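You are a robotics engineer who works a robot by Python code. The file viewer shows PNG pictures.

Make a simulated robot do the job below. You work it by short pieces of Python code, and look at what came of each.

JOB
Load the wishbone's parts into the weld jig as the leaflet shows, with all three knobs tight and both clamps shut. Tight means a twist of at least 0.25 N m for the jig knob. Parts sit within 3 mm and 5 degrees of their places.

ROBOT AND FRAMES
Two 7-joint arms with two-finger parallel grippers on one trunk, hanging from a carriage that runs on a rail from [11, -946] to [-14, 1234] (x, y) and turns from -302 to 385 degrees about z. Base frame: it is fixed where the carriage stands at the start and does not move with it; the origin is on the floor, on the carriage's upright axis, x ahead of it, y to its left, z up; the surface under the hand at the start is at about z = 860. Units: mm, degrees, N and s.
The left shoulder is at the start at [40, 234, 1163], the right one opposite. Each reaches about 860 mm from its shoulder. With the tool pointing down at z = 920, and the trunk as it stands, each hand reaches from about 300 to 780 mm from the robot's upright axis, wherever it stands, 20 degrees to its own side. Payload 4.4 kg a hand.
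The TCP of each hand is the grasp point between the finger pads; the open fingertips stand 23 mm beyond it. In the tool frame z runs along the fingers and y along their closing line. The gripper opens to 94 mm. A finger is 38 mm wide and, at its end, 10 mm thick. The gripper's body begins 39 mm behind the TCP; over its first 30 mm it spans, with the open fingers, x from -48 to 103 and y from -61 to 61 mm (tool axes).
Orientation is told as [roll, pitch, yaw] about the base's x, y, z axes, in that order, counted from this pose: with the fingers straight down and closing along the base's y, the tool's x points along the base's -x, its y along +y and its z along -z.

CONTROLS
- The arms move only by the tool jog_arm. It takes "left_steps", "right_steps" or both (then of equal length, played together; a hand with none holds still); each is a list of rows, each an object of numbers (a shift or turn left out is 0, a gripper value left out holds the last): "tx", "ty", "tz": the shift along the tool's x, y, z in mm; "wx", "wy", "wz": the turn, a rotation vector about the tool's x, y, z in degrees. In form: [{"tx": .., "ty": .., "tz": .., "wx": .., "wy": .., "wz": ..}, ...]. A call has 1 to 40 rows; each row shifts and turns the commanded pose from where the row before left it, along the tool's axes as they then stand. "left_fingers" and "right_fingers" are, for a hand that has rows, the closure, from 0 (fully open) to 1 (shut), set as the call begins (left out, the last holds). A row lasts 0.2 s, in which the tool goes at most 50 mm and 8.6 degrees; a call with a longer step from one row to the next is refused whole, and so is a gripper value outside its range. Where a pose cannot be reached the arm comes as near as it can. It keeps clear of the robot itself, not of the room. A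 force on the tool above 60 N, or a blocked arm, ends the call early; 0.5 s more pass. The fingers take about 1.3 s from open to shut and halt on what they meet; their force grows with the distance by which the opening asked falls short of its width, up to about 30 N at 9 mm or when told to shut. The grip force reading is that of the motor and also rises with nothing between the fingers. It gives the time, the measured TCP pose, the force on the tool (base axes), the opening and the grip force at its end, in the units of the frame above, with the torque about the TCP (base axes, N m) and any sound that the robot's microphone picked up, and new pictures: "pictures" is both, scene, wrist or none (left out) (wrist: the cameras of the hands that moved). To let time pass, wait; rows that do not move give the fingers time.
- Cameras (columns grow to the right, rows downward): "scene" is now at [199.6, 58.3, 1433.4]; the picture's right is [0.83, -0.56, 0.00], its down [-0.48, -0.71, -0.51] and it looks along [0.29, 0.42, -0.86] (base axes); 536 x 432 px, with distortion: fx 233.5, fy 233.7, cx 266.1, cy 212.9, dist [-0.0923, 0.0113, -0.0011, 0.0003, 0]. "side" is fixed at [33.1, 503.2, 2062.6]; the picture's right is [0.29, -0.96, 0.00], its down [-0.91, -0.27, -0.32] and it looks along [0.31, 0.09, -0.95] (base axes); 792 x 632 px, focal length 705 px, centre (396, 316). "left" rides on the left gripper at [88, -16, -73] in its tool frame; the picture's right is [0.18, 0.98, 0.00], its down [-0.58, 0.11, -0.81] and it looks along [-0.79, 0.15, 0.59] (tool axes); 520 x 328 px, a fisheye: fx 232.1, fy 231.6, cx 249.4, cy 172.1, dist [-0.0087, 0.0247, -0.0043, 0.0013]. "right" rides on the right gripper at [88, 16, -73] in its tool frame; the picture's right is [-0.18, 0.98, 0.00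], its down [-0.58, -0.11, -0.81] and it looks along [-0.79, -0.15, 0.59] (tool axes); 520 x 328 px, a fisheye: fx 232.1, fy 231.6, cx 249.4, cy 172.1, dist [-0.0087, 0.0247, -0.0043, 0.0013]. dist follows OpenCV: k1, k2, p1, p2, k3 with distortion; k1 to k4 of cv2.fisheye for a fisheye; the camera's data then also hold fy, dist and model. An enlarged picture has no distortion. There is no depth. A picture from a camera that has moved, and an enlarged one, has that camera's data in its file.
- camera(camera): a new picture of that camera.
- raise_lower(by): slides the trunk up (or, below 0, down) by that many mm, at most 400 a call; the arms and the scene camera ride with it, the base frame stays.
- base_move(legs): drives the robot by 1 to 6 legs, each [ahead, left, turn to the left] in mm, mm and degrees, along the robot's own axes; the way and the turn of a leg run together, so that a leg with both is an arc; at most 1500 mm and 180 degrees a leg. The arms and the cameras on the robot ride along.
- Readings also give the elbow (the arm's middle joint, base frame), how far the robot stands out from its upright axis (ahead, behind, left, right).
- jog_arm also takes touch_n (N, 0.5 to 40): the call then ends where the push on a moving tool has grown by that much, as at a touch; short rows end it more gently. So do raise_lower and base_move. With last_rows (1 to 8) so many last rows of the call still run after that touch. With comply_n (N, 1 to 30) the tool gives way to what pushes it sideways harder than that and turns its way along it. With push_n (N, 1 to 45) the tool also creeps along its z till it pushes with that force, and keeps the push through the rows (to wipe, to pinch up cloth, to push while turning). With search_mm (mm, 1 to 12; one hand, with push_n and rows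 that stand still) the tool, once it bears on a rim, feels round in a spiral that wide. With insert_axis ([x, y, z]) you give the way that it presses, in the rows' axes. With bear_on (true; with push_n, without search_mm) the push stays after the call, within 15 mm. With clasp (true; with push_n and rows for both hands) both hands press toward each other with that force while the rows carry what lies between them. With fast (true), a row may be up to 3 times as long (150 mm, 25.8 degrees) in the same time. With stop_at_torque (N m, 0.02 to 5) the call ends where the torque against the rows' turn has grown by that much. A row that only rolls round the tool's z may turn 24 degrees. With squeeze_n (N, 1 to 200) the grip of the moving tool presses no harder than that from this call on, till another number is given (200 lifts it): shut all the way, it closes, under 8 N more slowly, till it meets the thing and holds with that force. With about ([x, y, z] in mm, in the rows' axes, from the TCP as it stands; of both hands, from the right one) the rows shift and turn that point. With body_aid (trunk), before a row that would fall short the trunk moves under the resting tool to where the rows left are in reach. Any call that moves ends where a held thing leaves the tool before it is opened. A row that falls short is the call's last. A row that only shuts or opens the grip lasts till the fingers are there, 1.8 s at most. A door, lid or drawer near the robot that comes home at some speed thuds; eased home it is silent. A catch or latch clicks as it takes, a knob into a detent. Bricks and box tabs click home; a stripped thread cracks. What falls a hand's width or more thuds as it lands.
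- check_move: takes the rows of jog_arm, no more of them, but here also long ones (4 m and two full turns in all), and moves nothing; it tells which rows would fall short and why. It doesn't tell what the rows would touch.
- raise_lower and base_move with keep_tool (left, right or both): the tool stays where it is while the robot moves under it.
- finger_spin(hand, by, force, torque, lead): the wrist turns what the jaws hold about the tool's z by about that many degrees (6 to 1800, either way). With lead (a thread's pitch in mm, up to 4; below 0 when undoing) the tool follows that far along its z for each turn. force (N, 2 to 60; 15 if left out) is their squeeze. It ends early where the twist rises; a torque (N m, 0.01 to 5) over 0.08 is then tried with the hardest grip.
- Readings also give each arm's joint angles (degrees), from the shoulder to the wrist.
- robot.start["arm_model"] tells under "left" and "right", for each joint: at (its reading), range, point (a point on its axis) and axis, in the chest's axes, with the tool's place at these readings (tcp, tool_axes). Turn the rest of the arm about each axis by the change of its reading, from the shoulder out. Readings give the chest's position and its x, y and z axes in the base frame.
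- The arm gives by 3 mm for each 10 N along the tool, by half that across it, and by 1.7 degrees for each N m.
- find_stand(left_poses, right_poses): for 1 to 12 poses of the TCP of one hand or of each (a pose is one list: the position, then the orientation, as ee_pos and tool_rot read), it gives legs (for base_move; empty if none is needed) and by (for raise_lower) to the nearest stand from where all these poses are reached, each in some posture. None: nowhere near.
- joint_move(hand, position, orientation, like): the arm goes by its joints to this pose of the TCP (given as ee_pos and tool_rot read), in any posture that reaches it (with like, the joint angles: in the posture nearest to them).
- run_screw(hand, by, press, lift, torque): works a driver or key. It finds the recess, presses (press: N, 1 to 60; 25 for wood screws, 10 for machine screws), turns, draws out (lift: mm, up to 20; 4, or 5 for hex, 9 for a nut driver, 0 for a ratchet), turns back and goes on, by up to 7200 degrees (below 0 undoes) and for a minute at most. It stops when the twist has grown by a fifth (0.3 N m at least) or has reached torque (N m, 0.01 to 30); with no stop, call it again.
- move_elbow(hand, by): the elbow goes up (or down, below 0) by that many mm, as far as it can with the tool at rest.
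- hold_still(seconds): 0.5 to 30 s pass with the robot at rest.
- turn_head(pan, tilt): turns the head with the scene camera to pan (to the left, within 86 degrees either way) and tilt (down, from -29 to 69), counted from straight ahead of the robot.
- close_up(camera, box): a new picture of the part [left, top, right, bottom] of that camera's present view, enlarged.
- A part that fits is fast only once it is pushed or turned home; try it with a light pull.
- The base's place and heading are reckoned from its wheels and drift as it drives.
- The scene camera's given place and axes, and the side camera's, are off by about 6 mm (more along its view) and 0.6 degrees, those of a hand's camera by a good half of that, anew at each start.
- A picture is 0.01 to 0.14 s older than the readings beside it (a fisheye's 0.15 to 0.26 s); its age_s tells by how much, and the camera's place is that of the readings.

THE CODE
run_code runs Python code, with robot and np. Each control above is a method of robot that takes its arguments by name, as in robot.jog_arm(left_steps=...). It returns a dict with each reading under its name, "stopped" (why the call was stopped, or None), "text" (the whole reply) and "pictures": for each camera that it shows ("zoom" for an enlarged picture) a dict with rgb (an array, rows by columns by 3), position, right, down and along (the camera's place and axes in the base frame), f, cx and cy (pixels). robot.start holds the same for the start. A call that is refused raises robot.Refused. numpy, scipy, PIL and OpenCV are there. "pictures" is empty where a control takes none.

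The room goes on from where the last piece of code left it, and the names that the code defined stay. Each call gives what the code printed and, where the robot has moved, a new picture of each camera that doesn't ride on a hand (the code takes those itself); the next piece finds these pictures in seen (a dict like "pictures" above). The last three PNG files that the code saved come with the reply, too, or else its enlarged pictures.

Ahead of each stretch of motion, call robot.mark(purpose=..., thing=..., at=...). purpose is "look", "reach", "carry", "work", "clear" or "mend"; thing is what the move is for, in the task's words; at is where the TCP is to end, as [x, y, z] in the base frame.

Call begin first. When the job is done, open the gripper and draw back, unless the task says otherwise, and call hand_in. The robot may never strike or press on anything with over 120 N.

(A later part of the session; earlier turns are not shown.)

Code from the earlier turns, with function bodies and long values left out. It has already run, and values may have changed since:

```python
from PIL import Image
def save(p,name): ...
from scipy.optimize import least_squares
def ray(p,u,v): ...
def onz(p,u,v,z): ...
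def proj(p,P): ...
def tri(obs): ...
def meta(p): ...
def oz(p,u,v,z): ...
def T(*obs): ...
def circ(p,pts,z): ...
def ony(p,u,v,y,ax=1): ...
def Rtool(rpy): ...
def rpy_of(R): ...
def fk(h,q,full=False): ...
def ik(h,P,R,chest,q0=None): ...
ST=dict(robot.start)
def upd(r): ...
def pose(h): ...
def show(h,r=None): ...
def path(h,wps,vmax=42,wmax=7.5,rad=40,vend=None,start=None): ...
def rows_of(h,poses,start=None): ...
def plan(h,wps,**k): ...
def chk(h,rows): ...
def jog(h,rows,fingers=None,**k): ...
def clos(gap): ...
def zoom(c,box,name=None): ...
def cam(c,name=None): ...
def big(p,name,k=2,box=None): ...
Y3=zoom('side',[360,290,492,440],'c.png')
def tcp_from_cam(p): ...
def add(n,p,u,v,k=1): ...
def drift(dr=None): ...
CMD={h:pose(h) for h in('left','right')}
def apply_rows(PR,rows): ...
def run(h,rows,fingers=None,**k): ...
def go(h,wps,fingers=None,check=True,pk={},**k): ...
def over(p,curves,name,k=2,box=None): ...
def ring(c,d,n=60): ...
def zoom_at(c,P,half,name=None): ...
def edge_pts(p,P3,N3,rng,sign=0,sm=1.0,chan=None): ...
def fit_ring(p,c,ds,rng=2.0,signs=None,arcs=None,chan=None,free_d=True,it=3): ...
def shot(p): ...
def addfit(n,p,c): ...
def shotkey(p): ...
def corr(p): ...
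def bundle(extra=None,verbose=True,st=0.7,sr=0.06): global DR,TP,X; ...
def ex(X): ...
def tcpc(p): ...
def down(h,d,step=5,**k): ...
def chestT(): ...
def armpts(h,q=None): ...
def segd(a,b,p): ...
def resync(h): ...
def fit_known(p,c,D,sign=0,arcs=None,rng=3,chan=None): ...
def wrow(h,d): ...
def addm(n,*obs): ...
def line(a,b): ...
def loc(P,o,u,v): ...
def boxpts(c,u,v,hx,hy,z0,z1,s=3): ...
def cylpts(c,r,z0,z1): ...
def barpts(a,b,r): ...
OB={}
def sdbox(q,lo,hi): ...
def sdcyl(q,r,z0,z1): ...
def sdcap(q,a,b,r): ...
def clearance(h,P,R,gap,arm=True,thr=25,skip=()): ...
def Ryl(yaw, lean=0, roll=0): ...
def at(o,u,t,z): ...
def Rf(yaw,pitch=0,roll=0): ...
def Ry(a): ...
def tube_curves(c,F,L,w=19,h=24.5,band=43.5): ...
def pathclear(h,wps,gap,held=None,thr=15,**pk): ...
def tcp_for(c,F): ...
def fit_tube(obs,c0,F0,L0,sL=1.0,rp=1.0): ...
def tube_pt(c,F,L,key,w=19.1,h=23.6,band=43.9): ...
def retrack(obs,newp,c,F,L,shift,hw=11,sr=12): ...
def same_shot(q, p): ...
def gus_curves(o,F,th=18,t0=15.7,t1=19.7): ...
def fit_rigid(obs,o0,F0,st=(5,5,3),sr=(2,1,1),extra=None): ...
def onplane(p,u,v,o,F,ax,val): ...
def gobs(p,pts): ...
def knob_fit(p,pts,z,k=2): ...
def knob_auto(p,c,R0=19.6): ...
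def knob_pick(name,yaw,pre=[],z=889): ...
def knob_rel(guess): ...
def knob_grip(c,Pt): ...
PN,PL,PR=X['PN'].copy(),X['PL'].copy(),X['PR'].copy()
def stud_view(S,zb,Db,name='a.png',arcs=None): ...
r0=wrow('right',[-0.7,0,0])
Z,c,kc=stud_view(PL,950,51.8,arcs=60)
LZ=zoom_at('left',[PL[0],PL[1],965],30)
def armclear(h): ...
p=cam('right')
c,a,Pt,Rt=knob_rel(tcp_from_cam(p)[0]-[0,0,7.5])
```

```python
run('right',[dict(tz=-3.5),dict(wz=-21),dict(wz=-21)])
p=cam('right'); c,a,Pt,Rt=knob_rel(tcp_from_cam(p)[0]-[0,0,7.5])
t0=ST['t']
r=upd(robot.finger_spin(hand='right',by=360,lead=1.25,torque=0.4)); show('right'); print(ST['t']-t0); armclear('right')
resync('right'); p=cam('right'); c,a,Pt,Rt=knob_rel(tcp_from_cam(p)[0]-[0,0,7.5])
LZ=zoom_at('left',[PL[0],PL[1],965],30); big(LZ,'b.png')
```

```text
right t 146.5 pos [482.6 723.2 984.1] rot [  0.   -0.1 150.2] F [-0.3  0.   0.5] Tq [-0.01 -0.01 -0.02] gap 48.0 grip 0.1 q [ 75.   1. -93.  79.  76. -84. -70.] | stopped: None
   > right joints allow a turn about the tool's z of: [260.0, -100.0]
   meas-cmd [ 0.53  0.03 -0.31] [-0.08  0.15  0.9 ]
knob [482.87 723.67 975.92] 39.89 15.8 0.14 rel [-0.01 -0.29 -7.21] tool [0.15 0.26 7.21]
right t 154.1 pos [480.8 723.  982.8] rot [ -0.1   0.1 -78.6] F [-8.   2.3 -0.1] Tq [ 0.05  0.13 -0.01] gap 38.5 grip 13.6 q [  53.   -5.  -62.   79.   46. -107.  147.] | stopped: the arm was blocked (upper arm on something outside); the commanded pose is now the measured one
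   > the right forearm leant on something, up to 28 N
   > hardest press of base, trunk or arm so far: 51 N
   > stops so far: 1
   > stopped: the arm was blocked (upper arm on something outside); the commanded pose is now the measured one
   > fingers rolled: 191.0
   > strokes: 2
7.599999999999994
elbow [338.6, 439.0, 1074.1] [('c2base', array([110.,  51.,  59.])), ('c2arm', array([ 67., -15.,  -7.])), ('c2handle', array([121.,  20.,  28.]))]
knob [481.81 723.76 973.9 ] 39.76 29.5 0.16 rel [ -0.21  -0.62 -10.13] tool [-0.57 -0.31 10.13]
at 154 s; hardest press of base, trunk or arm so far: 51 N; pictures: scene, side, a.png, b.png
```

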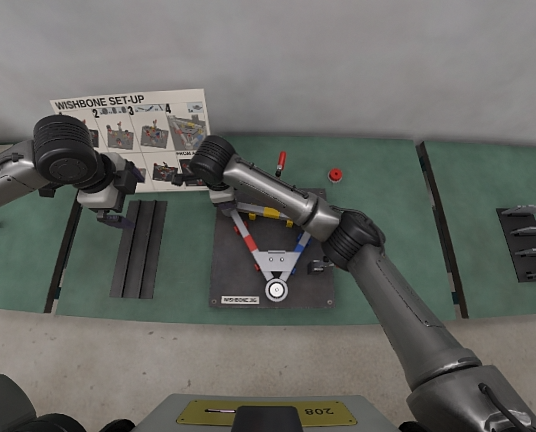

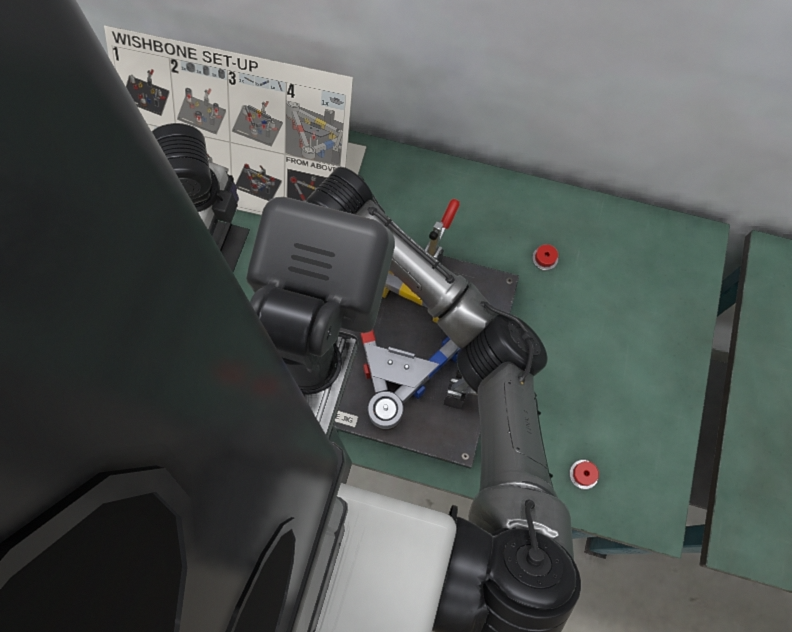

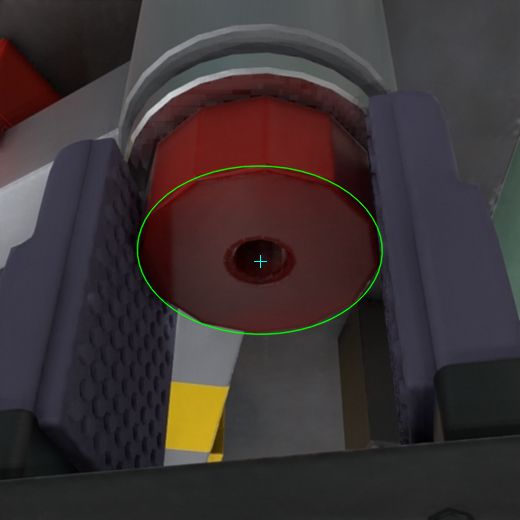

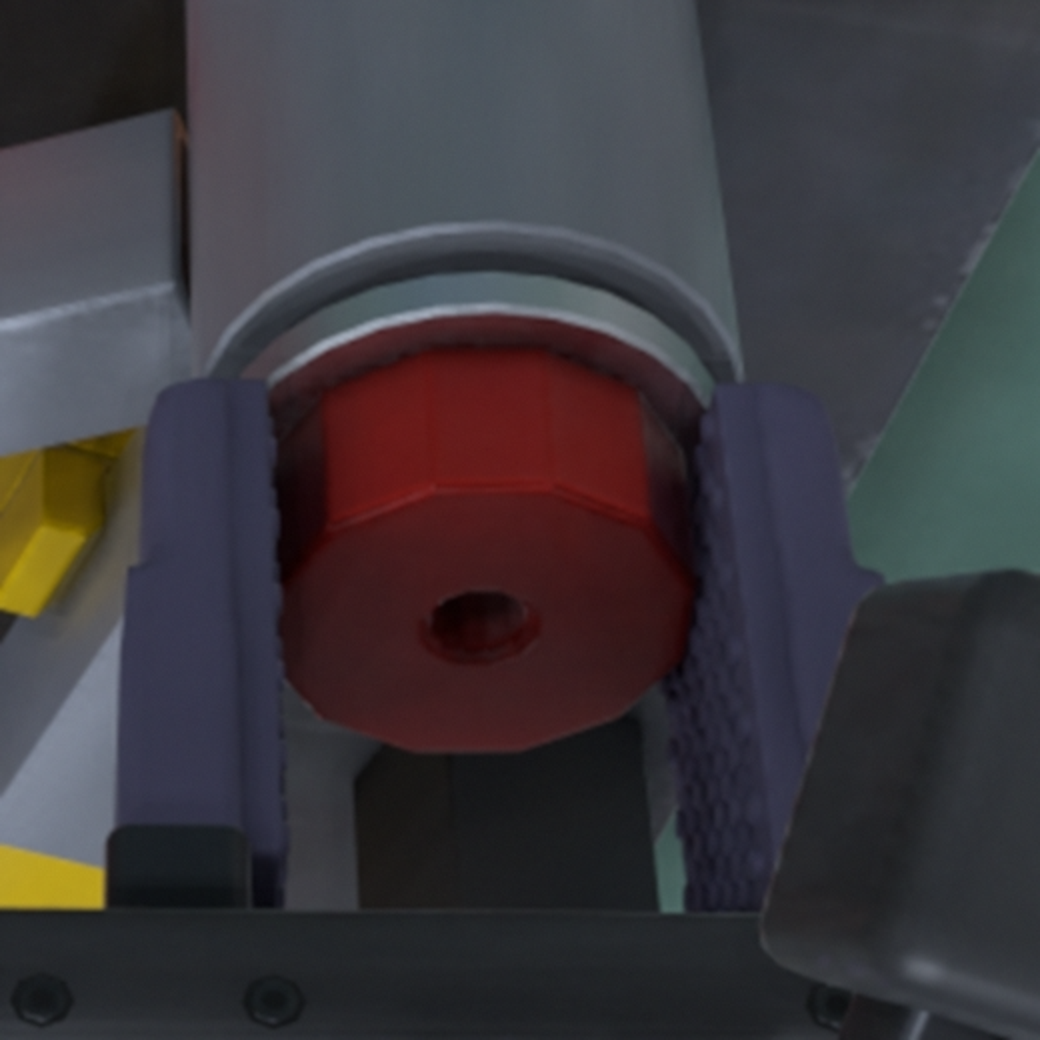

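```python
robot.mark(purpose='mend',thing='jig knob (elbow off the clamp)',at=[481.5,723.5,983])
run('right',[dict(tz=0.0),{},{}]+[dict(wz=-22.)]*12,fingers=clos(49))
armclear('right'); resync('right')
p=cam('right'); c,a,Pt,Rt=knob_rel(tcp_from_cam(p)[0]-[0,0,8.5])
Y3b=zoom('side',[360,290,492,440],'b.png')
d=np.abs(Y3b['rgb'].astype(int)-Y3['rgb']).mean(2); Image.fromarray(np.clip(d*4,0,255).astype(np.uint8)).save('c.png')
```

```text
right t 158.4 pos [479.9 728.2 983.4] rot [  -0.1   -0.3 -174.3] F [-0.1  0.2  0.1] Tq [ 0.01 -0.02 -0.02] gap 49.3 grip 0.1 q [  75.    0.  -92.   79.   76.  -85. -105.] | stopped: None
   > right joints allow a turn about the tool's z of: [300.0, -60.0]
   > the right forearm leant on something, up to 26 N
   > hardest press of base, trunk or arm so far: 51 N
   > stops so far: 1
   meas-cmd [-1.72  4.28 -0.22] [-0.01  0.19  0.3 ]
elbow [397.4, 410.4, 1184.7] []
knob [481.   726.28 978.09] 40.27 17.1 0.28 rel [ 1.71 -1.15 -6.21] tool [1.64 1.33 6.19]
at 158 s; hardest press of base, trunk or arm so far: 51 N; pictures: scene, side, a.png, b.png, c.png
```

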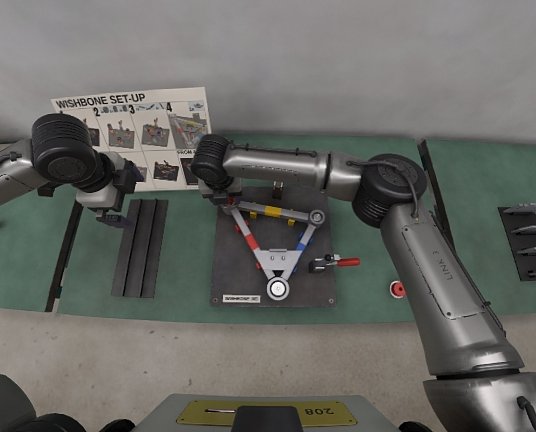

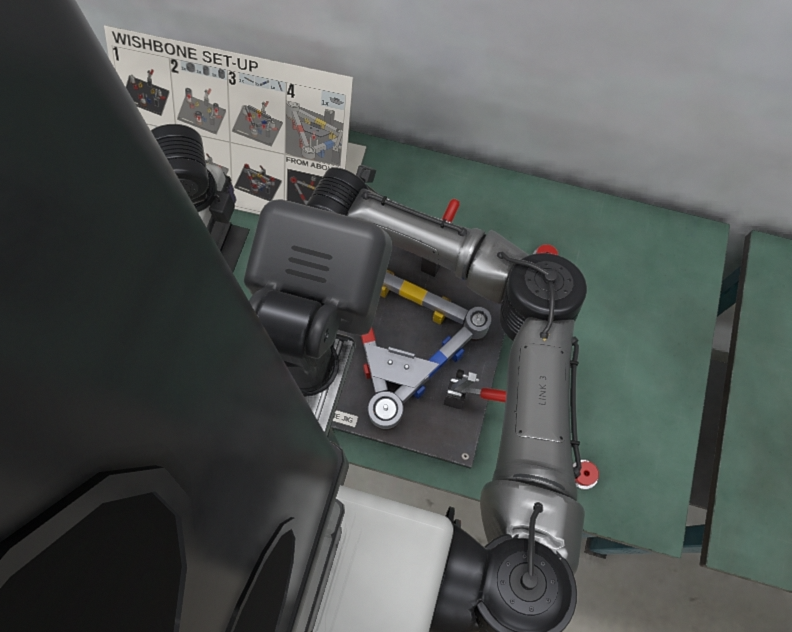

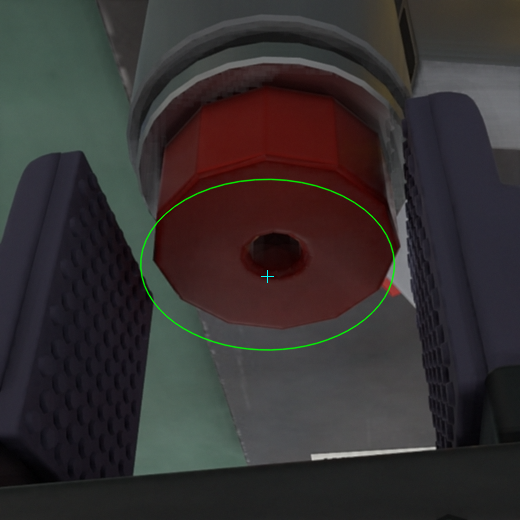

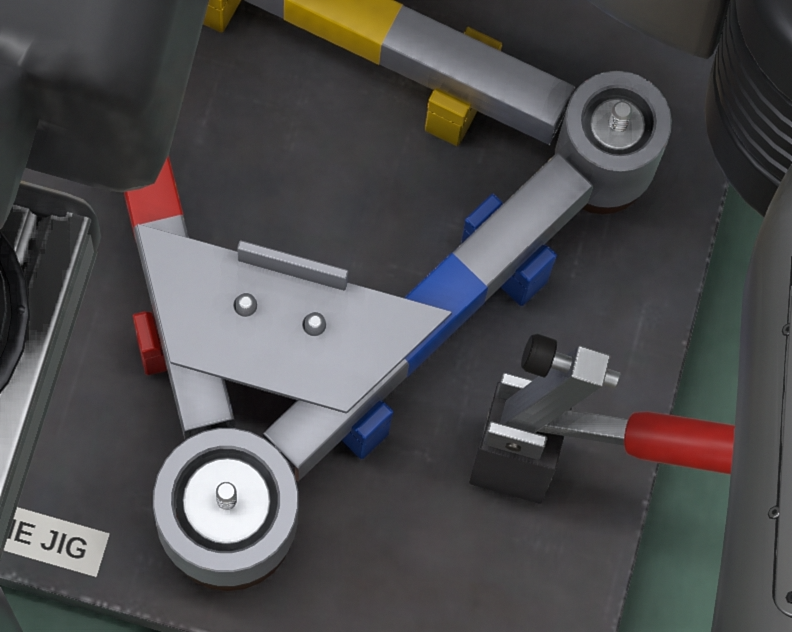

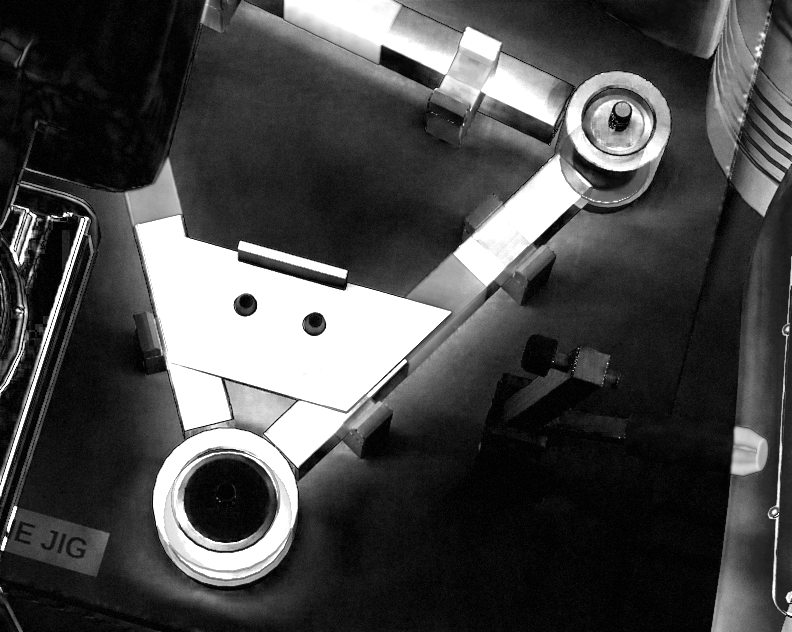

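```python
import inspect
p=cam('right'); big(p,'r0.png')
print(pose('right'))
```

```text
(array([479.9, 728.2, 983.4]), array([[ 1.  ,  0.1 , -0.01],
       [ 0.1 , -1.  ,  0.  ],
       [-0.01, -0.  , -1.  ]]))
at 158 s; hardest press of base, trunk or arm so far: 51 N; pictures: r0.png
```

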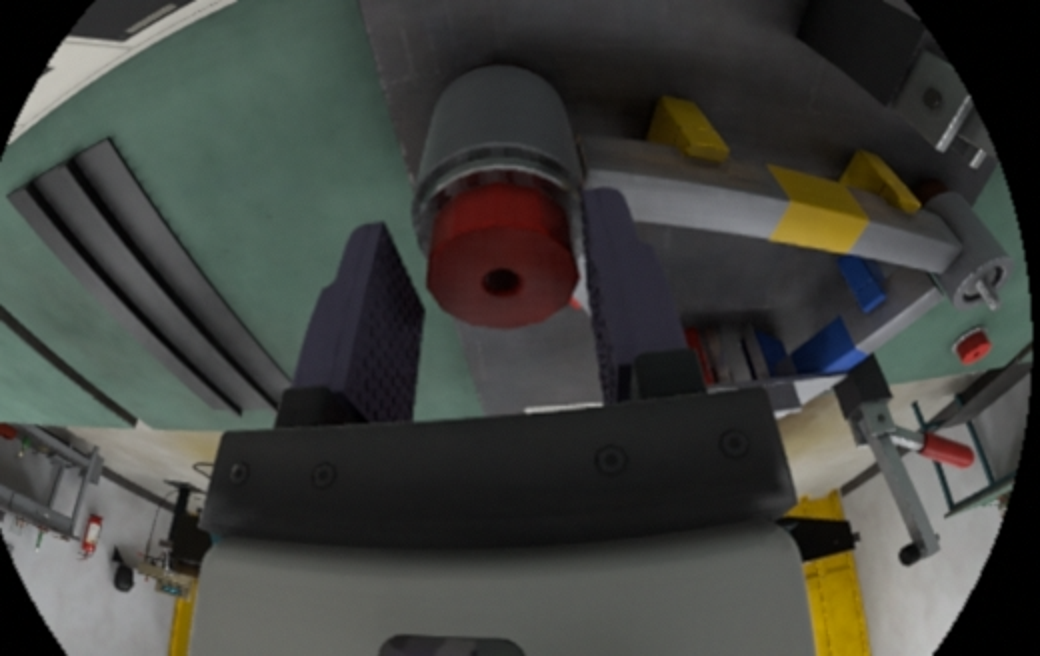

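```python
c,a,Pt,Rt=knob_rel(np.array([481.5,723.7,974]))
print(Pt,rpy_of(Rt),CMD['right'][0],rpy_of(CMD['right'][1]))
ZL=zoom_at('left',[481,724,962],45); big(ZL,'b.png')
```

```text
knob [484.13 724.2  975.9 ] 39.89 0.4 0.12 rel [ 4.83 -3.22 -8.39] tool [4.56 3.71 8.34]
[479.3  727.42 984.3 ] [  -0.2    -0.48 -174.37] [479.5  727.68 984.  ] [  -0.1   -0.3 -174.3]
at 158 s; hardest press of base, trunk or arm so far: 51 N; pictures: a.png, b.png
```

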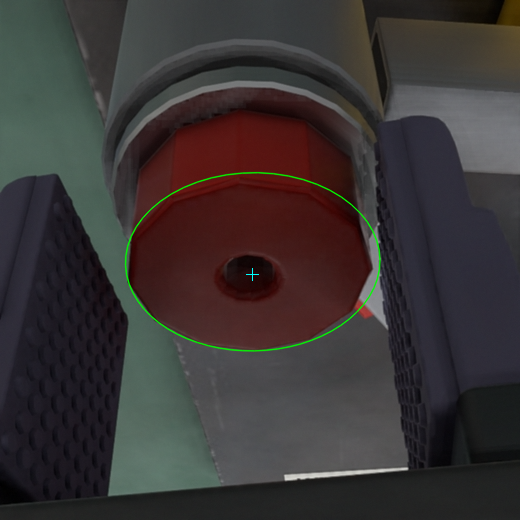

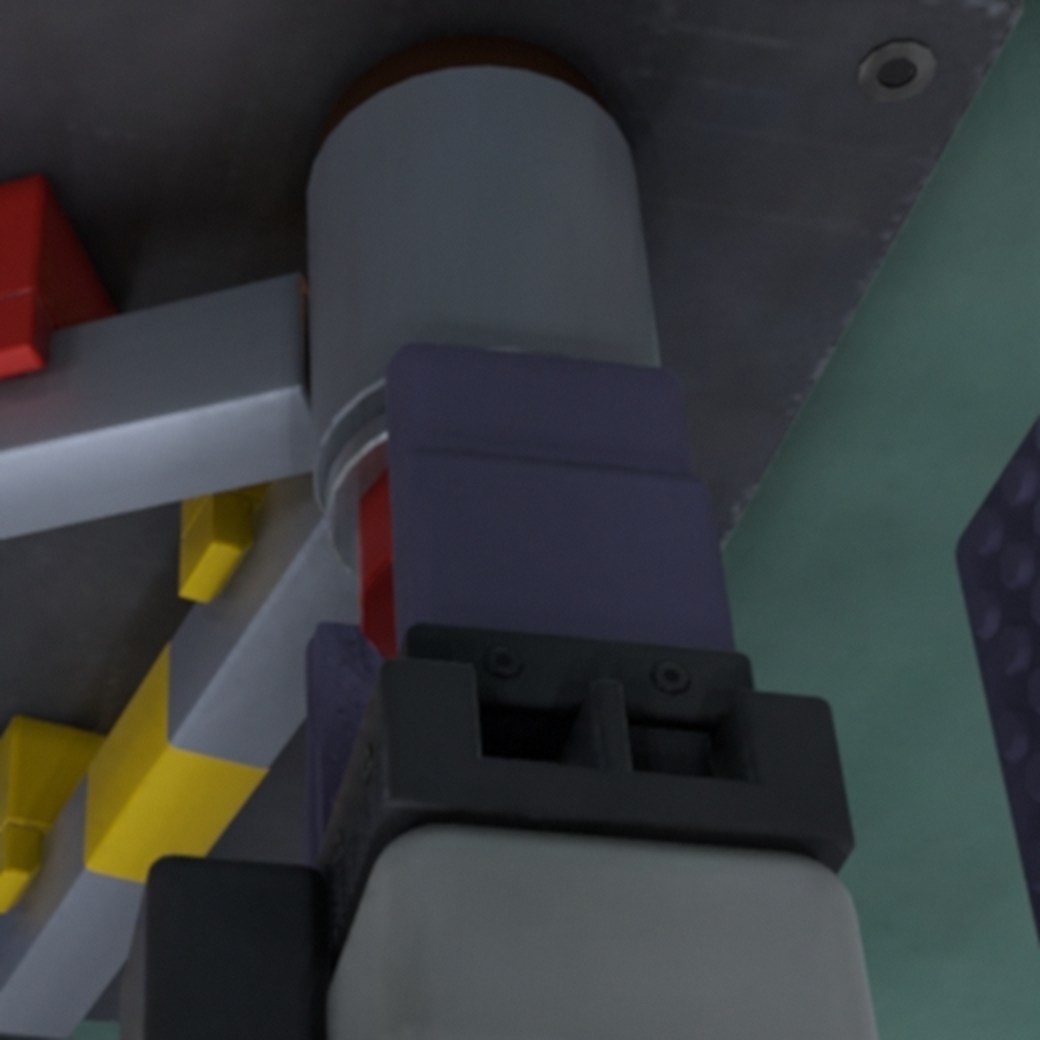

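```python
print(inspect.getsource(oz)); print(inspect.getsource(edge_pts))
Z=zoom_at('right',np.array([481.5,723.7,974]),75)
big(Z,'b.png')
for z in (972,973,974,975,976): print(z,oz(Z,(249,271),z))
```

```text
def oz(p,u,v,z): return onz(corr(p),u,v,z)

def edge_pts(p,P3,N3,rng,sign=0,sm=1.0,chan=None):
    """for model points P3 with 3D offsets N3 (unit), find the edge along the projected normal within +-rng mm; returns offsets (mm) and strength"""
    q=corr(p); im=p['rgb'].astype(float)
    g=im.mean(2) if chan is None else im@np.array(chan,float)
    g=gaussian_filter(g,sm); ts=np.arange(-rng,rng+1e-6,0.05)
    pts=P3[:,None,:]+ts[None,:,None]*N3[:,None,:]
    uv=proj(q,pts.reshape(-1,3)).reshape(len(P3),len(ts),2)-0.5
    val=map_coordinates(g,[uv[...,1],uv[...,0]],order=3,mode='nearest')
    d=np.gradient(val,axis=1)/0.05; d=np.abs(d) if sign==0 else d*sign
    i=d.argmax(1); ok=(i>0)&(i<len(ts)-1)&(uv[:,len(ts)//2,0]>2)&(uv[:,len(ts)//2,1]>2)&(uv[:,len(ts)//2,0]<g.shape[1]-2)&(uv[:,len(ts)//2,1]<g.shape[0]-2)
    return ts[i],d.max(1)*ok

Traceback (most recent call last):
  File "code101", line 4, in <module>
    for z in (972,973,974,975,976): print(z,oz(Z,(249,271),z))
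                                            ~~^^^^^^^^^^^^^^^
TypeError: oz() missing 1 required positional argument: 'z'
at 158 s; hardest press of base, trunk or arm so far: 51 N; pictures: b.png
```

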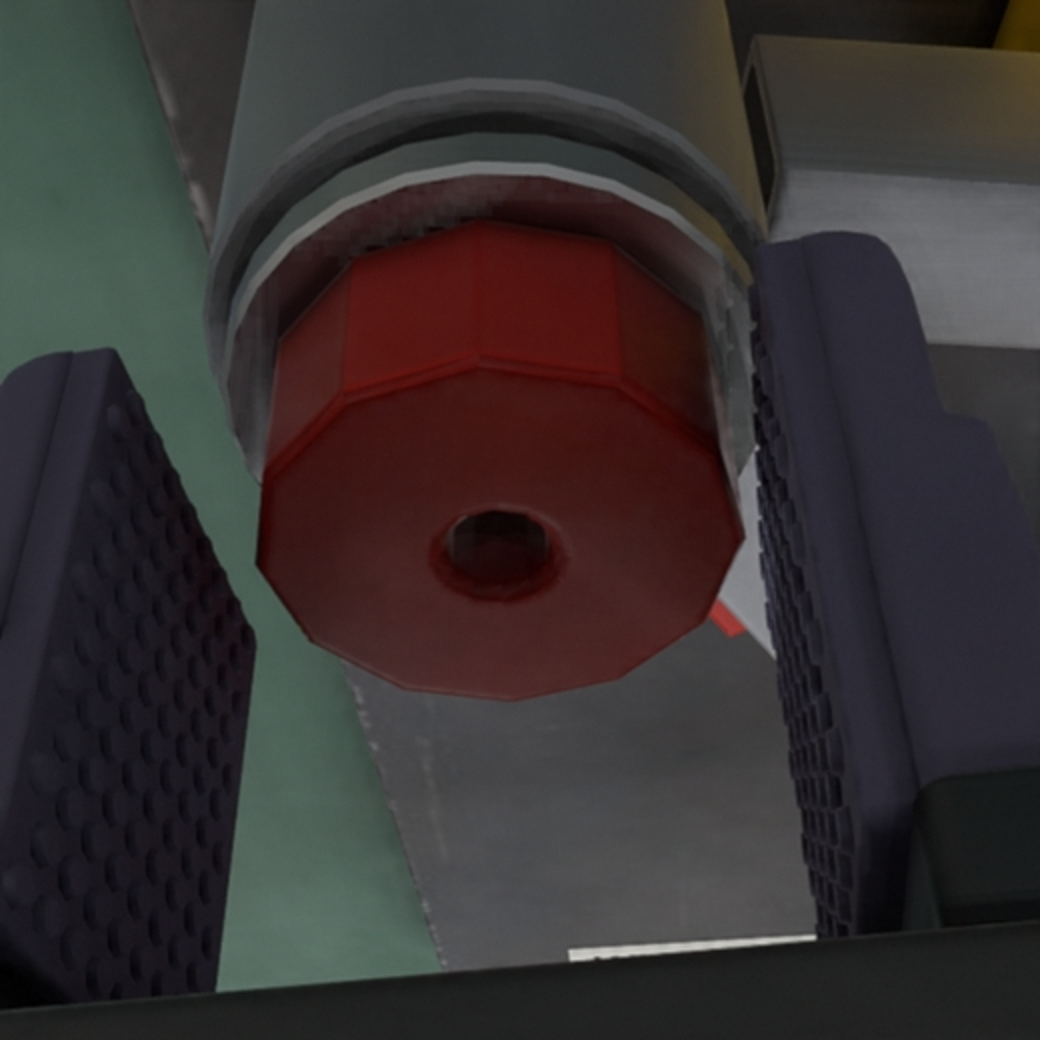

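```python
uv=np.array([(479,357),(620,375),(718,444),(744,535),(703,622),(620,679),(513,701),(402,688),(308,640),(257,562),(262,478),(343,392)])/2
q=corr(Z); Pt,Rt=tcp_from_cam(Z)
def fitc(uv,q,c0):
    W=np.array([onz(q,u,v,c0[2]) for u,v in uv]); an=np.degrees(np.unwrap(np.arctan2(W[:,1]-c0[1],W[:,0]-c0[0]))); s=np.sign(an[1]-an[0])
    def f(x):
        a=np.radians(x[3]+s*30*np.arange(len(uv))); return (proj(q,x[:3]+19.95*np.stack([np.cos(a),np.sin(a),0*a],1))-uv).ravel()
    r=least_squares(f,[*c0,an[0]]); return r.x,np.abs(r.fun).mean()
x,e=fitc(uv,q,[481.5,723.7,974]); print(x,x[3]%30,e,x[:3]-Pt, Rt.T@(x[:3]-Pt))
print(knob_auto(Z,x[:3]))
```

```text
[481.97 724.97 974.06  -0.28] 29.72275518856981 0.701621546258537 [  2.67  -2.45 -10.23] [ 2.51  2.73 10.2 ]
(array([482.14, 724.42, 974.06]), np.float64(40.68), np.float64(30.0), 0.18)
at 158 s; hardest press of base, trunk or arm so far: 51 N; pictures: none, as the robot has not moved
```

```python
def knob_meas(guess,name='a.png'):
    Z=zoom_at('right',guess,75); Pt,Rt=tcp_from_cam(Z); q=corr(Z); o=q['position']; best=None
    for dx in(-2,0,2):
        for dy in(-2,0,2):
            c,D,a,e=knob_auto(Z,np.array(guess,float)+[dx,dy,0]); c,D,a,e=knob_auto(Z,c)
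            sc=e+0.05*abs(D-40.3)
            if best is None or sc<best[0]: best=(sc,c,D,a,e)
    _,c,D,a,e=best; c2=o+(c-o)*40.3/D
    over(Z,[ring(c,D),c],name,2); print('knob',c,D,a,e,'scaled',c2,'rel',c-Pt,'yaw',rpy_of(Rt)[2]); return c,a,Pt,Rt
robot.mark(purpose='reach',thing='jig knob',at=[482,724.7,981.5])
P,R=CMD['right']
go('right',[(P+[2.6,-2.7,-2.5],[0,0,194.9])],pk=dict(vmax=20))
c,a,Pt,Rt=knob_meas([482,724.7,974])
armclear('right')
```

```text
right t 159.4 pos [480.1 725.  980.1] rot [  -0.2    0.  -165.5] F [ 0.7  0.6 -0.1] Tq [0.04 0.03 0.  ] gap 49.3 grip 0.1 q [  75.    0.  -93.   79.   76.  -84. -114.] | stopped: None
   > right joints allow a turn about the tool's z of: [310.0, -60.0]
   > hardest press of base, trunk or arm so far: 51 N
   > stops so far: 1
   meas-cmd [-2.    0.02 -1.4 ] [ 0.19  0.05 -0.4 ]
knob [481.94 725.06 974.  ] 40.27 28.1 0.15 scaled [481.88 725.05 973.94] rel [ 1.29 -0.39 -5.97] yaw -165.47040192410046
elbow [398.4, 409.8, 1184.5] []
at 159 s; hardest press of base, trunk or arm so far: 51 N; pictures: scene, side, a.png
```

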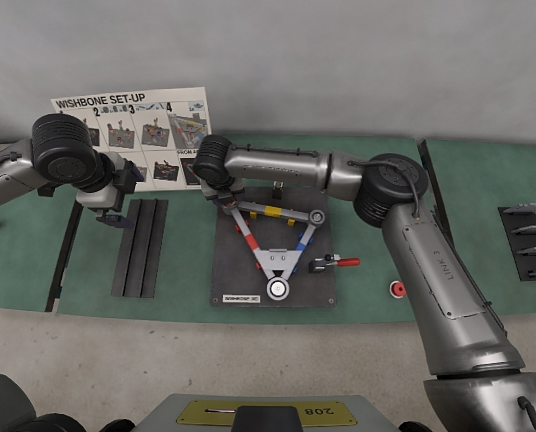

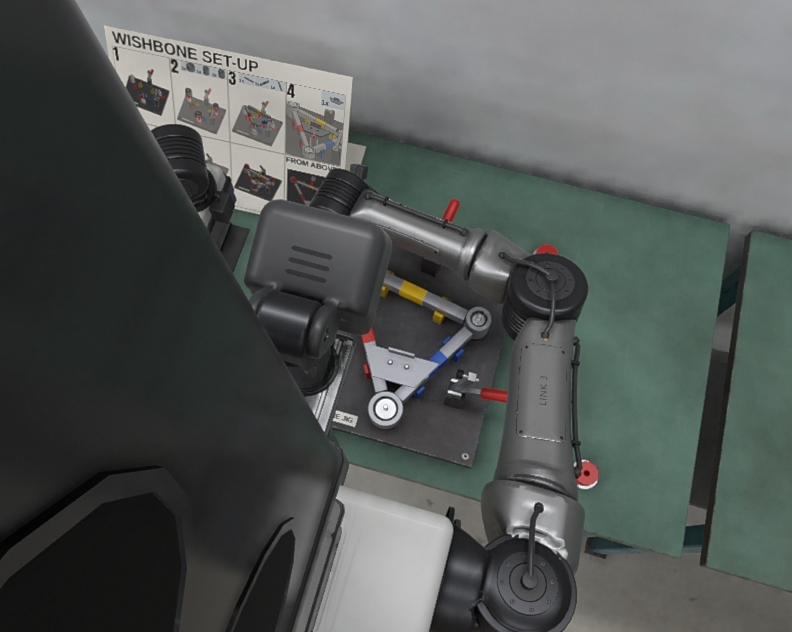

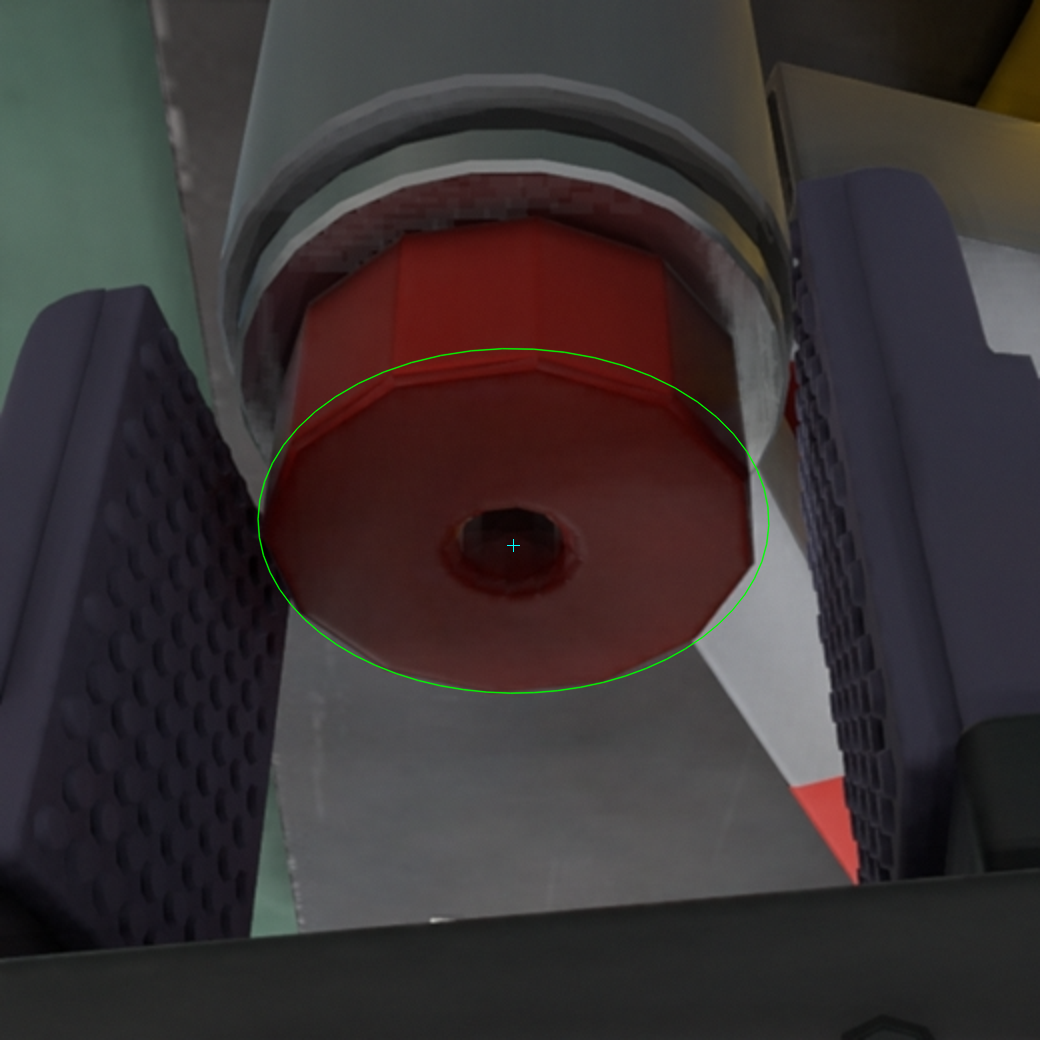

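```python
robot.mark(purpose='work',thing='jig knob',at=[481,725,980])
def turnrows(deg,vmax=22,tz=0):
    n=1
    while True:
        v=np.array([min(vmax,9*(i+1),7+7*(n-1-i)) for i in range(n)],float)
        if v.sum()>=abs(deg): break
        n+=1
    v=v*deg/v.sum(); return [dict(wz=float(x),**({'tz':float(tz*x/deg)} if tz else {})) for x in v]
run('right',[{}],fingers=1.0,squeeze_n=20)
r=run('right',turnrows(210),push_n=4,stop_at_torque=0.25)
c,a,Pt,Rt=knob_meas([481.5,724.7,973.5]); armclear('right')
ZL=zoom_at('left',[481,724,955],45); big(ZL,'b.png')
```

```text
right t 160.6 pos [480.3 724.5 980.4] rot [  -0.1    0.  -165.5] F [-0.2  0.5 -0.9] Tq [-0.03 -0.03 -0.01] gap 38.3 grip 17.5 q [  75.    0.  -93.   79.   76.  -84. -114.] | stopped: None
   > right joints allow a turn about the tool's z of: [310.0, -60.0]
   > hardest press of base, trunk or arm so far: 51 N
   > stops so far: 1
   meas-cmd [-1.8  -0.48 -1.1 ] [ 0.1   0.03 -0.4 ]
right t 163.6 pos [480.5 724.5 979.7] rot [ -0.1  -0.2 -15.7] F [1.1 0.6 4. ] Tq [-0.05  0.12  0.02] gap 38.2 grip 17.1 q [  56.   -3.  -67.   79.   50. -104.   86.] | stopped: None
   > right joints allow a turn about the tool's z of: [100.0, -270.0]
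   > hardest press of base, trunk or arm so far: 51 N
   > stops so far: 1
knob [479.92 725.1  973.5 ] 40.29 28.2 0.12 scaled [479.94 725.09 973.48] rel [-1.26  0.46 -5.59] yaw -15.553645544429514
elbow [349.5, 429.1, 1082.3] [('c2arm', array([73., -2.,  6.])), ('c2handle', array([126.,  30.,  38.]))]
at 164 s; hardest press of base, trunk or arm so far: 51 N; pictures: scene, side, a.png, b.png
```

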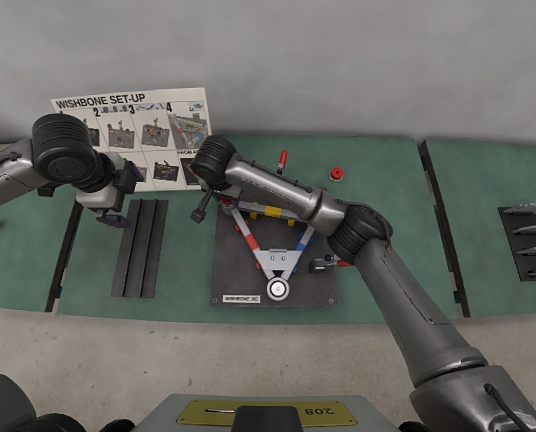

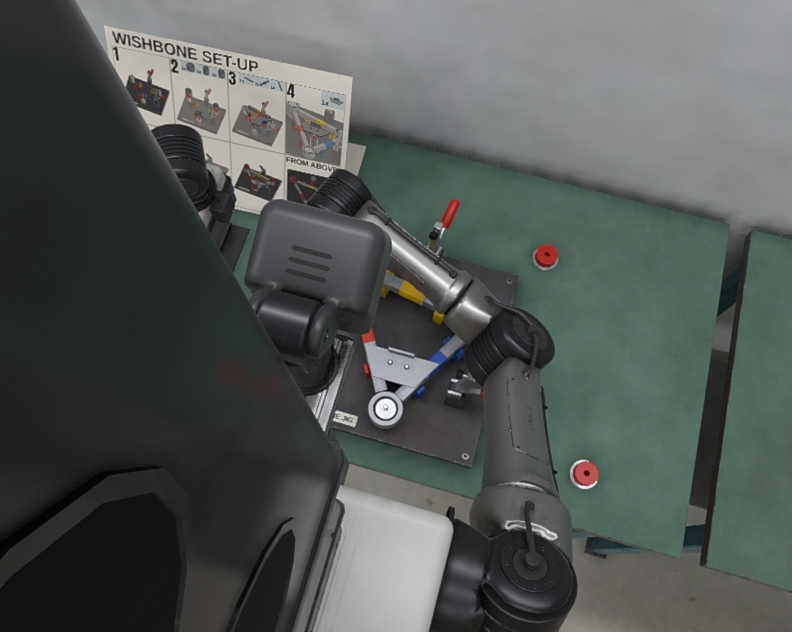

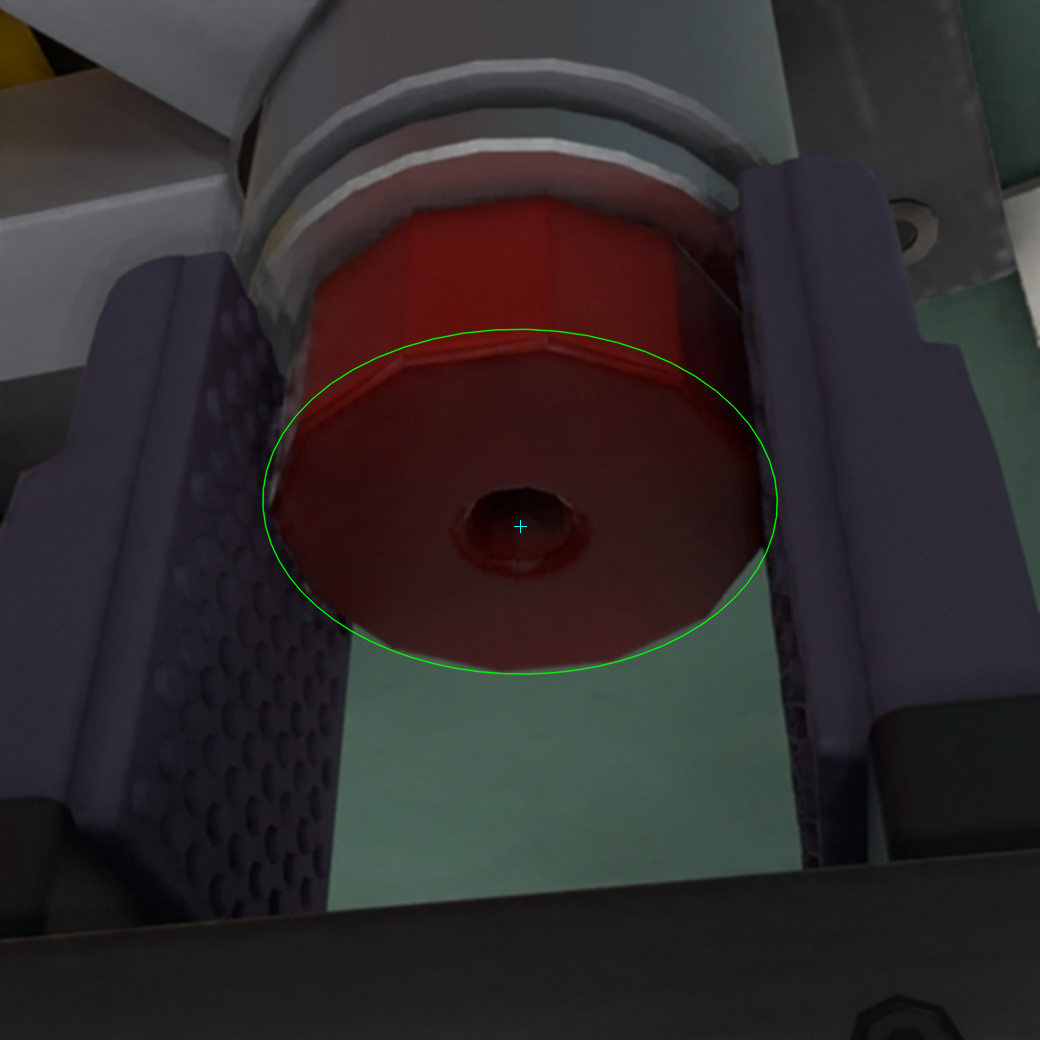

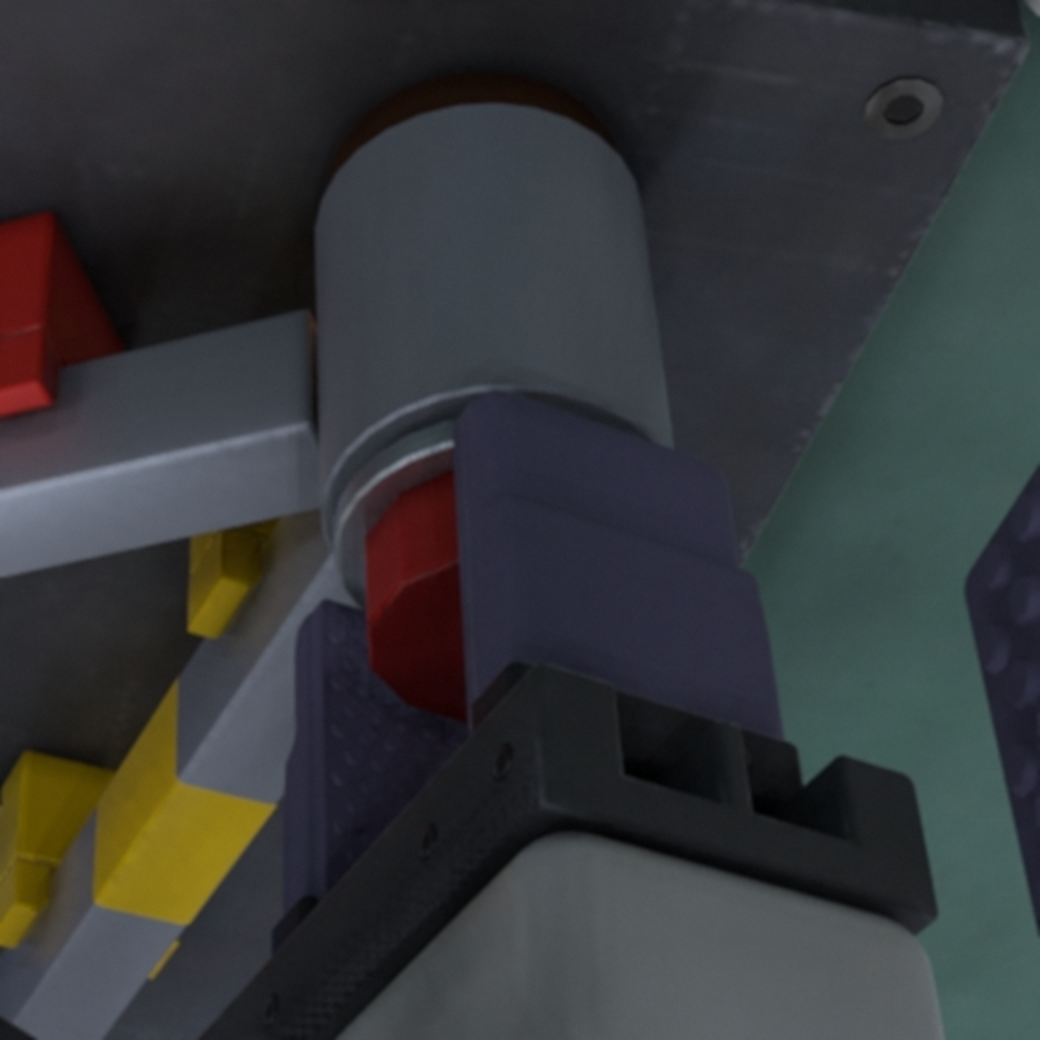

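```python
robot.mark(purpose='work',thing='jig knob',at=[481,725,980.5])
run('right',[{}],fingers=clos(49))
r=run('right',turnrows(-240,tz=-2.5))
c,a,Pt,Rt=knob_meas([481.5,724.7,973.5]); armclear('right')
```

```text
right t 164.8 pos [480.5 724.6 979.7] rot [  0.   -0.2 -16. ] F [ 1.5 -0.2 -0.6] Tq [ 0.02 -0.01 -0.01] gap 49.6 grip 0.1 q [  56.   -3.  -66.   79.   50. -104.   86.] | stopped: None
   > right joints allow a turn about the tool's z of: [100.0, -270.0]
   > hardest press of base, trunk or arm so far: 51 N
   > stops so far: 1
   meas-cmd [0.  0.1 0. ] [ 0.1  -0.03 -0.3 ]
right t 167.9 pos [480.  724.7 981.7] rot [  -0.2    0.2 -135.3] F [0.3 0.1 0.4] Tq [0.01 0.   0.  ] gap 49.6 grip 0.1 q [  74.    0.  -92.   79.   75.  -84. -144.] | stopped: None
   > right joints allow a turn about the tool's z of: [340.0, -30.0]
   > hardest press of base, trunk or arm so far: 51 N
   > stops so far: 1
   meas-cmd [-0.49  0.19 -0.5 ] [0.43 0.16 0.4 ]
knob [482.49 725.31 973.5 ] 40.28 0.7 0.14 scaled [482.45 725.28 973.46] rel [ 1.44  0.17 -7.17] yaw -135.31391571641535
elbow [395.6, 408.5, 1178.7] []
at 168 s; hardest press of base, trunk or arm so far: 51 N; pictures: scene, side, a.png
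```

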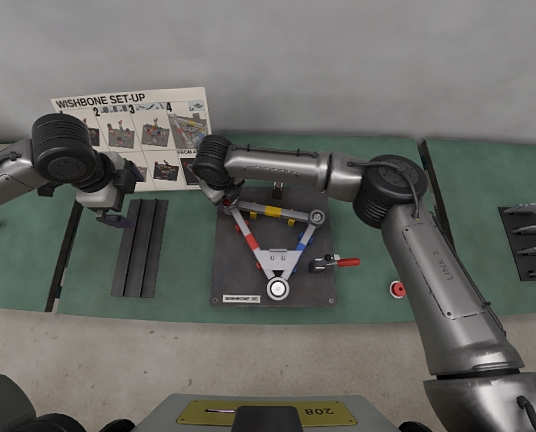

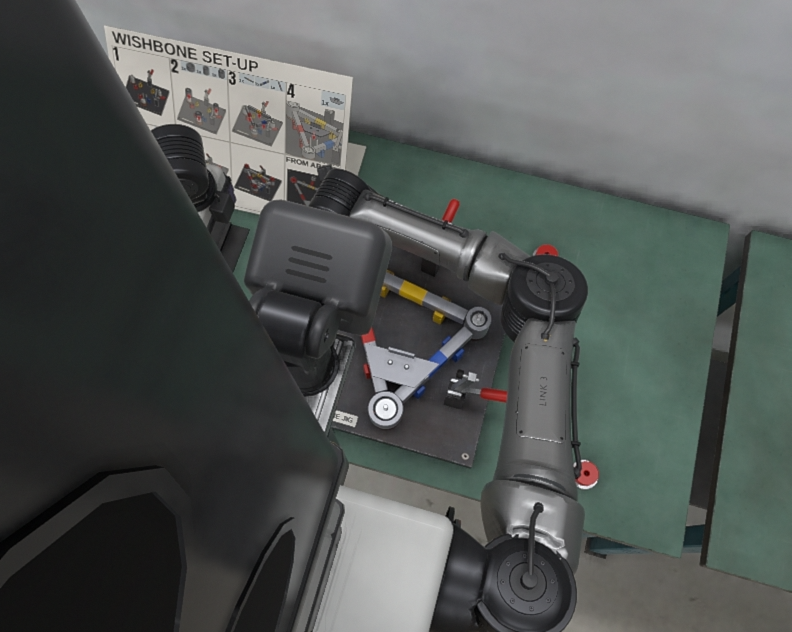

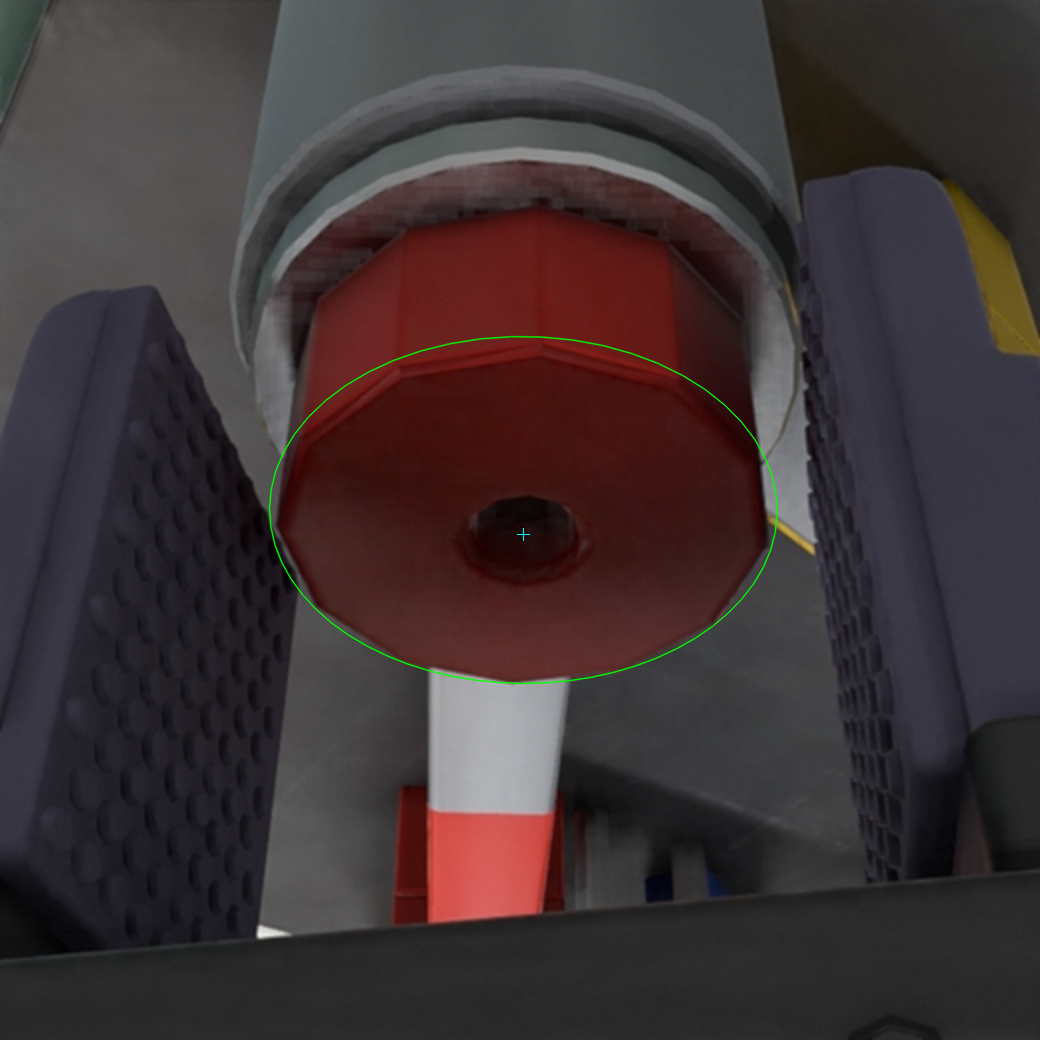

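```python
def stroke(deg=180,vmax=22,tq=0.25,sq=20,**k):
    run('right',[{}],fingers=1.0,squeeze_n=sq)
    r=run('right',turnrows(deg,vmax,tz=deg/360*1.2),stop_at_torque=tq,**k); armclear('right'); return r
def backroll(deg=180,tz=0):
    run('right',[{}],fingers=clos(49)); return run('right',turnrows(-deg,tz=tz))
r=stroke()
c,a,Pt,Rt=knob_meas([481,724.7,973])
```

```text
right t 168.9 pos [482.  724.4 982.1] rot [   0.     0.1 -135.2] F [ 2.5 -1.8  0.1] Tq [ 0.04  0.1  -0.02] gap 38.2 grip 17.7 q [  74.    0.  -92.   79.   75.  -84. -144.] | stopped: None
   > right joints allow a turn about the tool's z of: [340.0, -30.0]
   > hardest press of base, trunk or arm so far: 51 N
   > stops so far: 1
   meas-cmd [ 1.51 -0.11 -0.1 ] [0.22 0.09 0.5 ]
right t 171.5 pos [479.5 723.9 980. ] rot [-0.1  0.1 44.6] F [ 0.1 -1.6  3. ] Tq [0.   0.11 0.08] gap 38.2 grip 17.2 q [ 62.  -1. -75.  79.  59. -98.  30.] | stopped: None
   > right joints allow a turn about the tool's z of: [160.0, -210.0]
   > hardest press of base, trunk or arm so far: 51 N
   > stops so far: 1
   meas-cmd [-0.99 -0.6  -1.6 ] [0.01 0.17 0.3 ]
elbow [367.7, 418.4, 1113.3] [('c2arm', array([95., 34., 42.]))]
knob [479.44 723.92 973.  ] 38.97 0.1 0.05 scaled [481.94 725.56 970.32] rel [-0.16 -0.27 -6.87] yaw 44.5319217555934
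at 171 s; hardest press of base, trunk or arm so far: 51 N; pictures: scene, side, a.png
```

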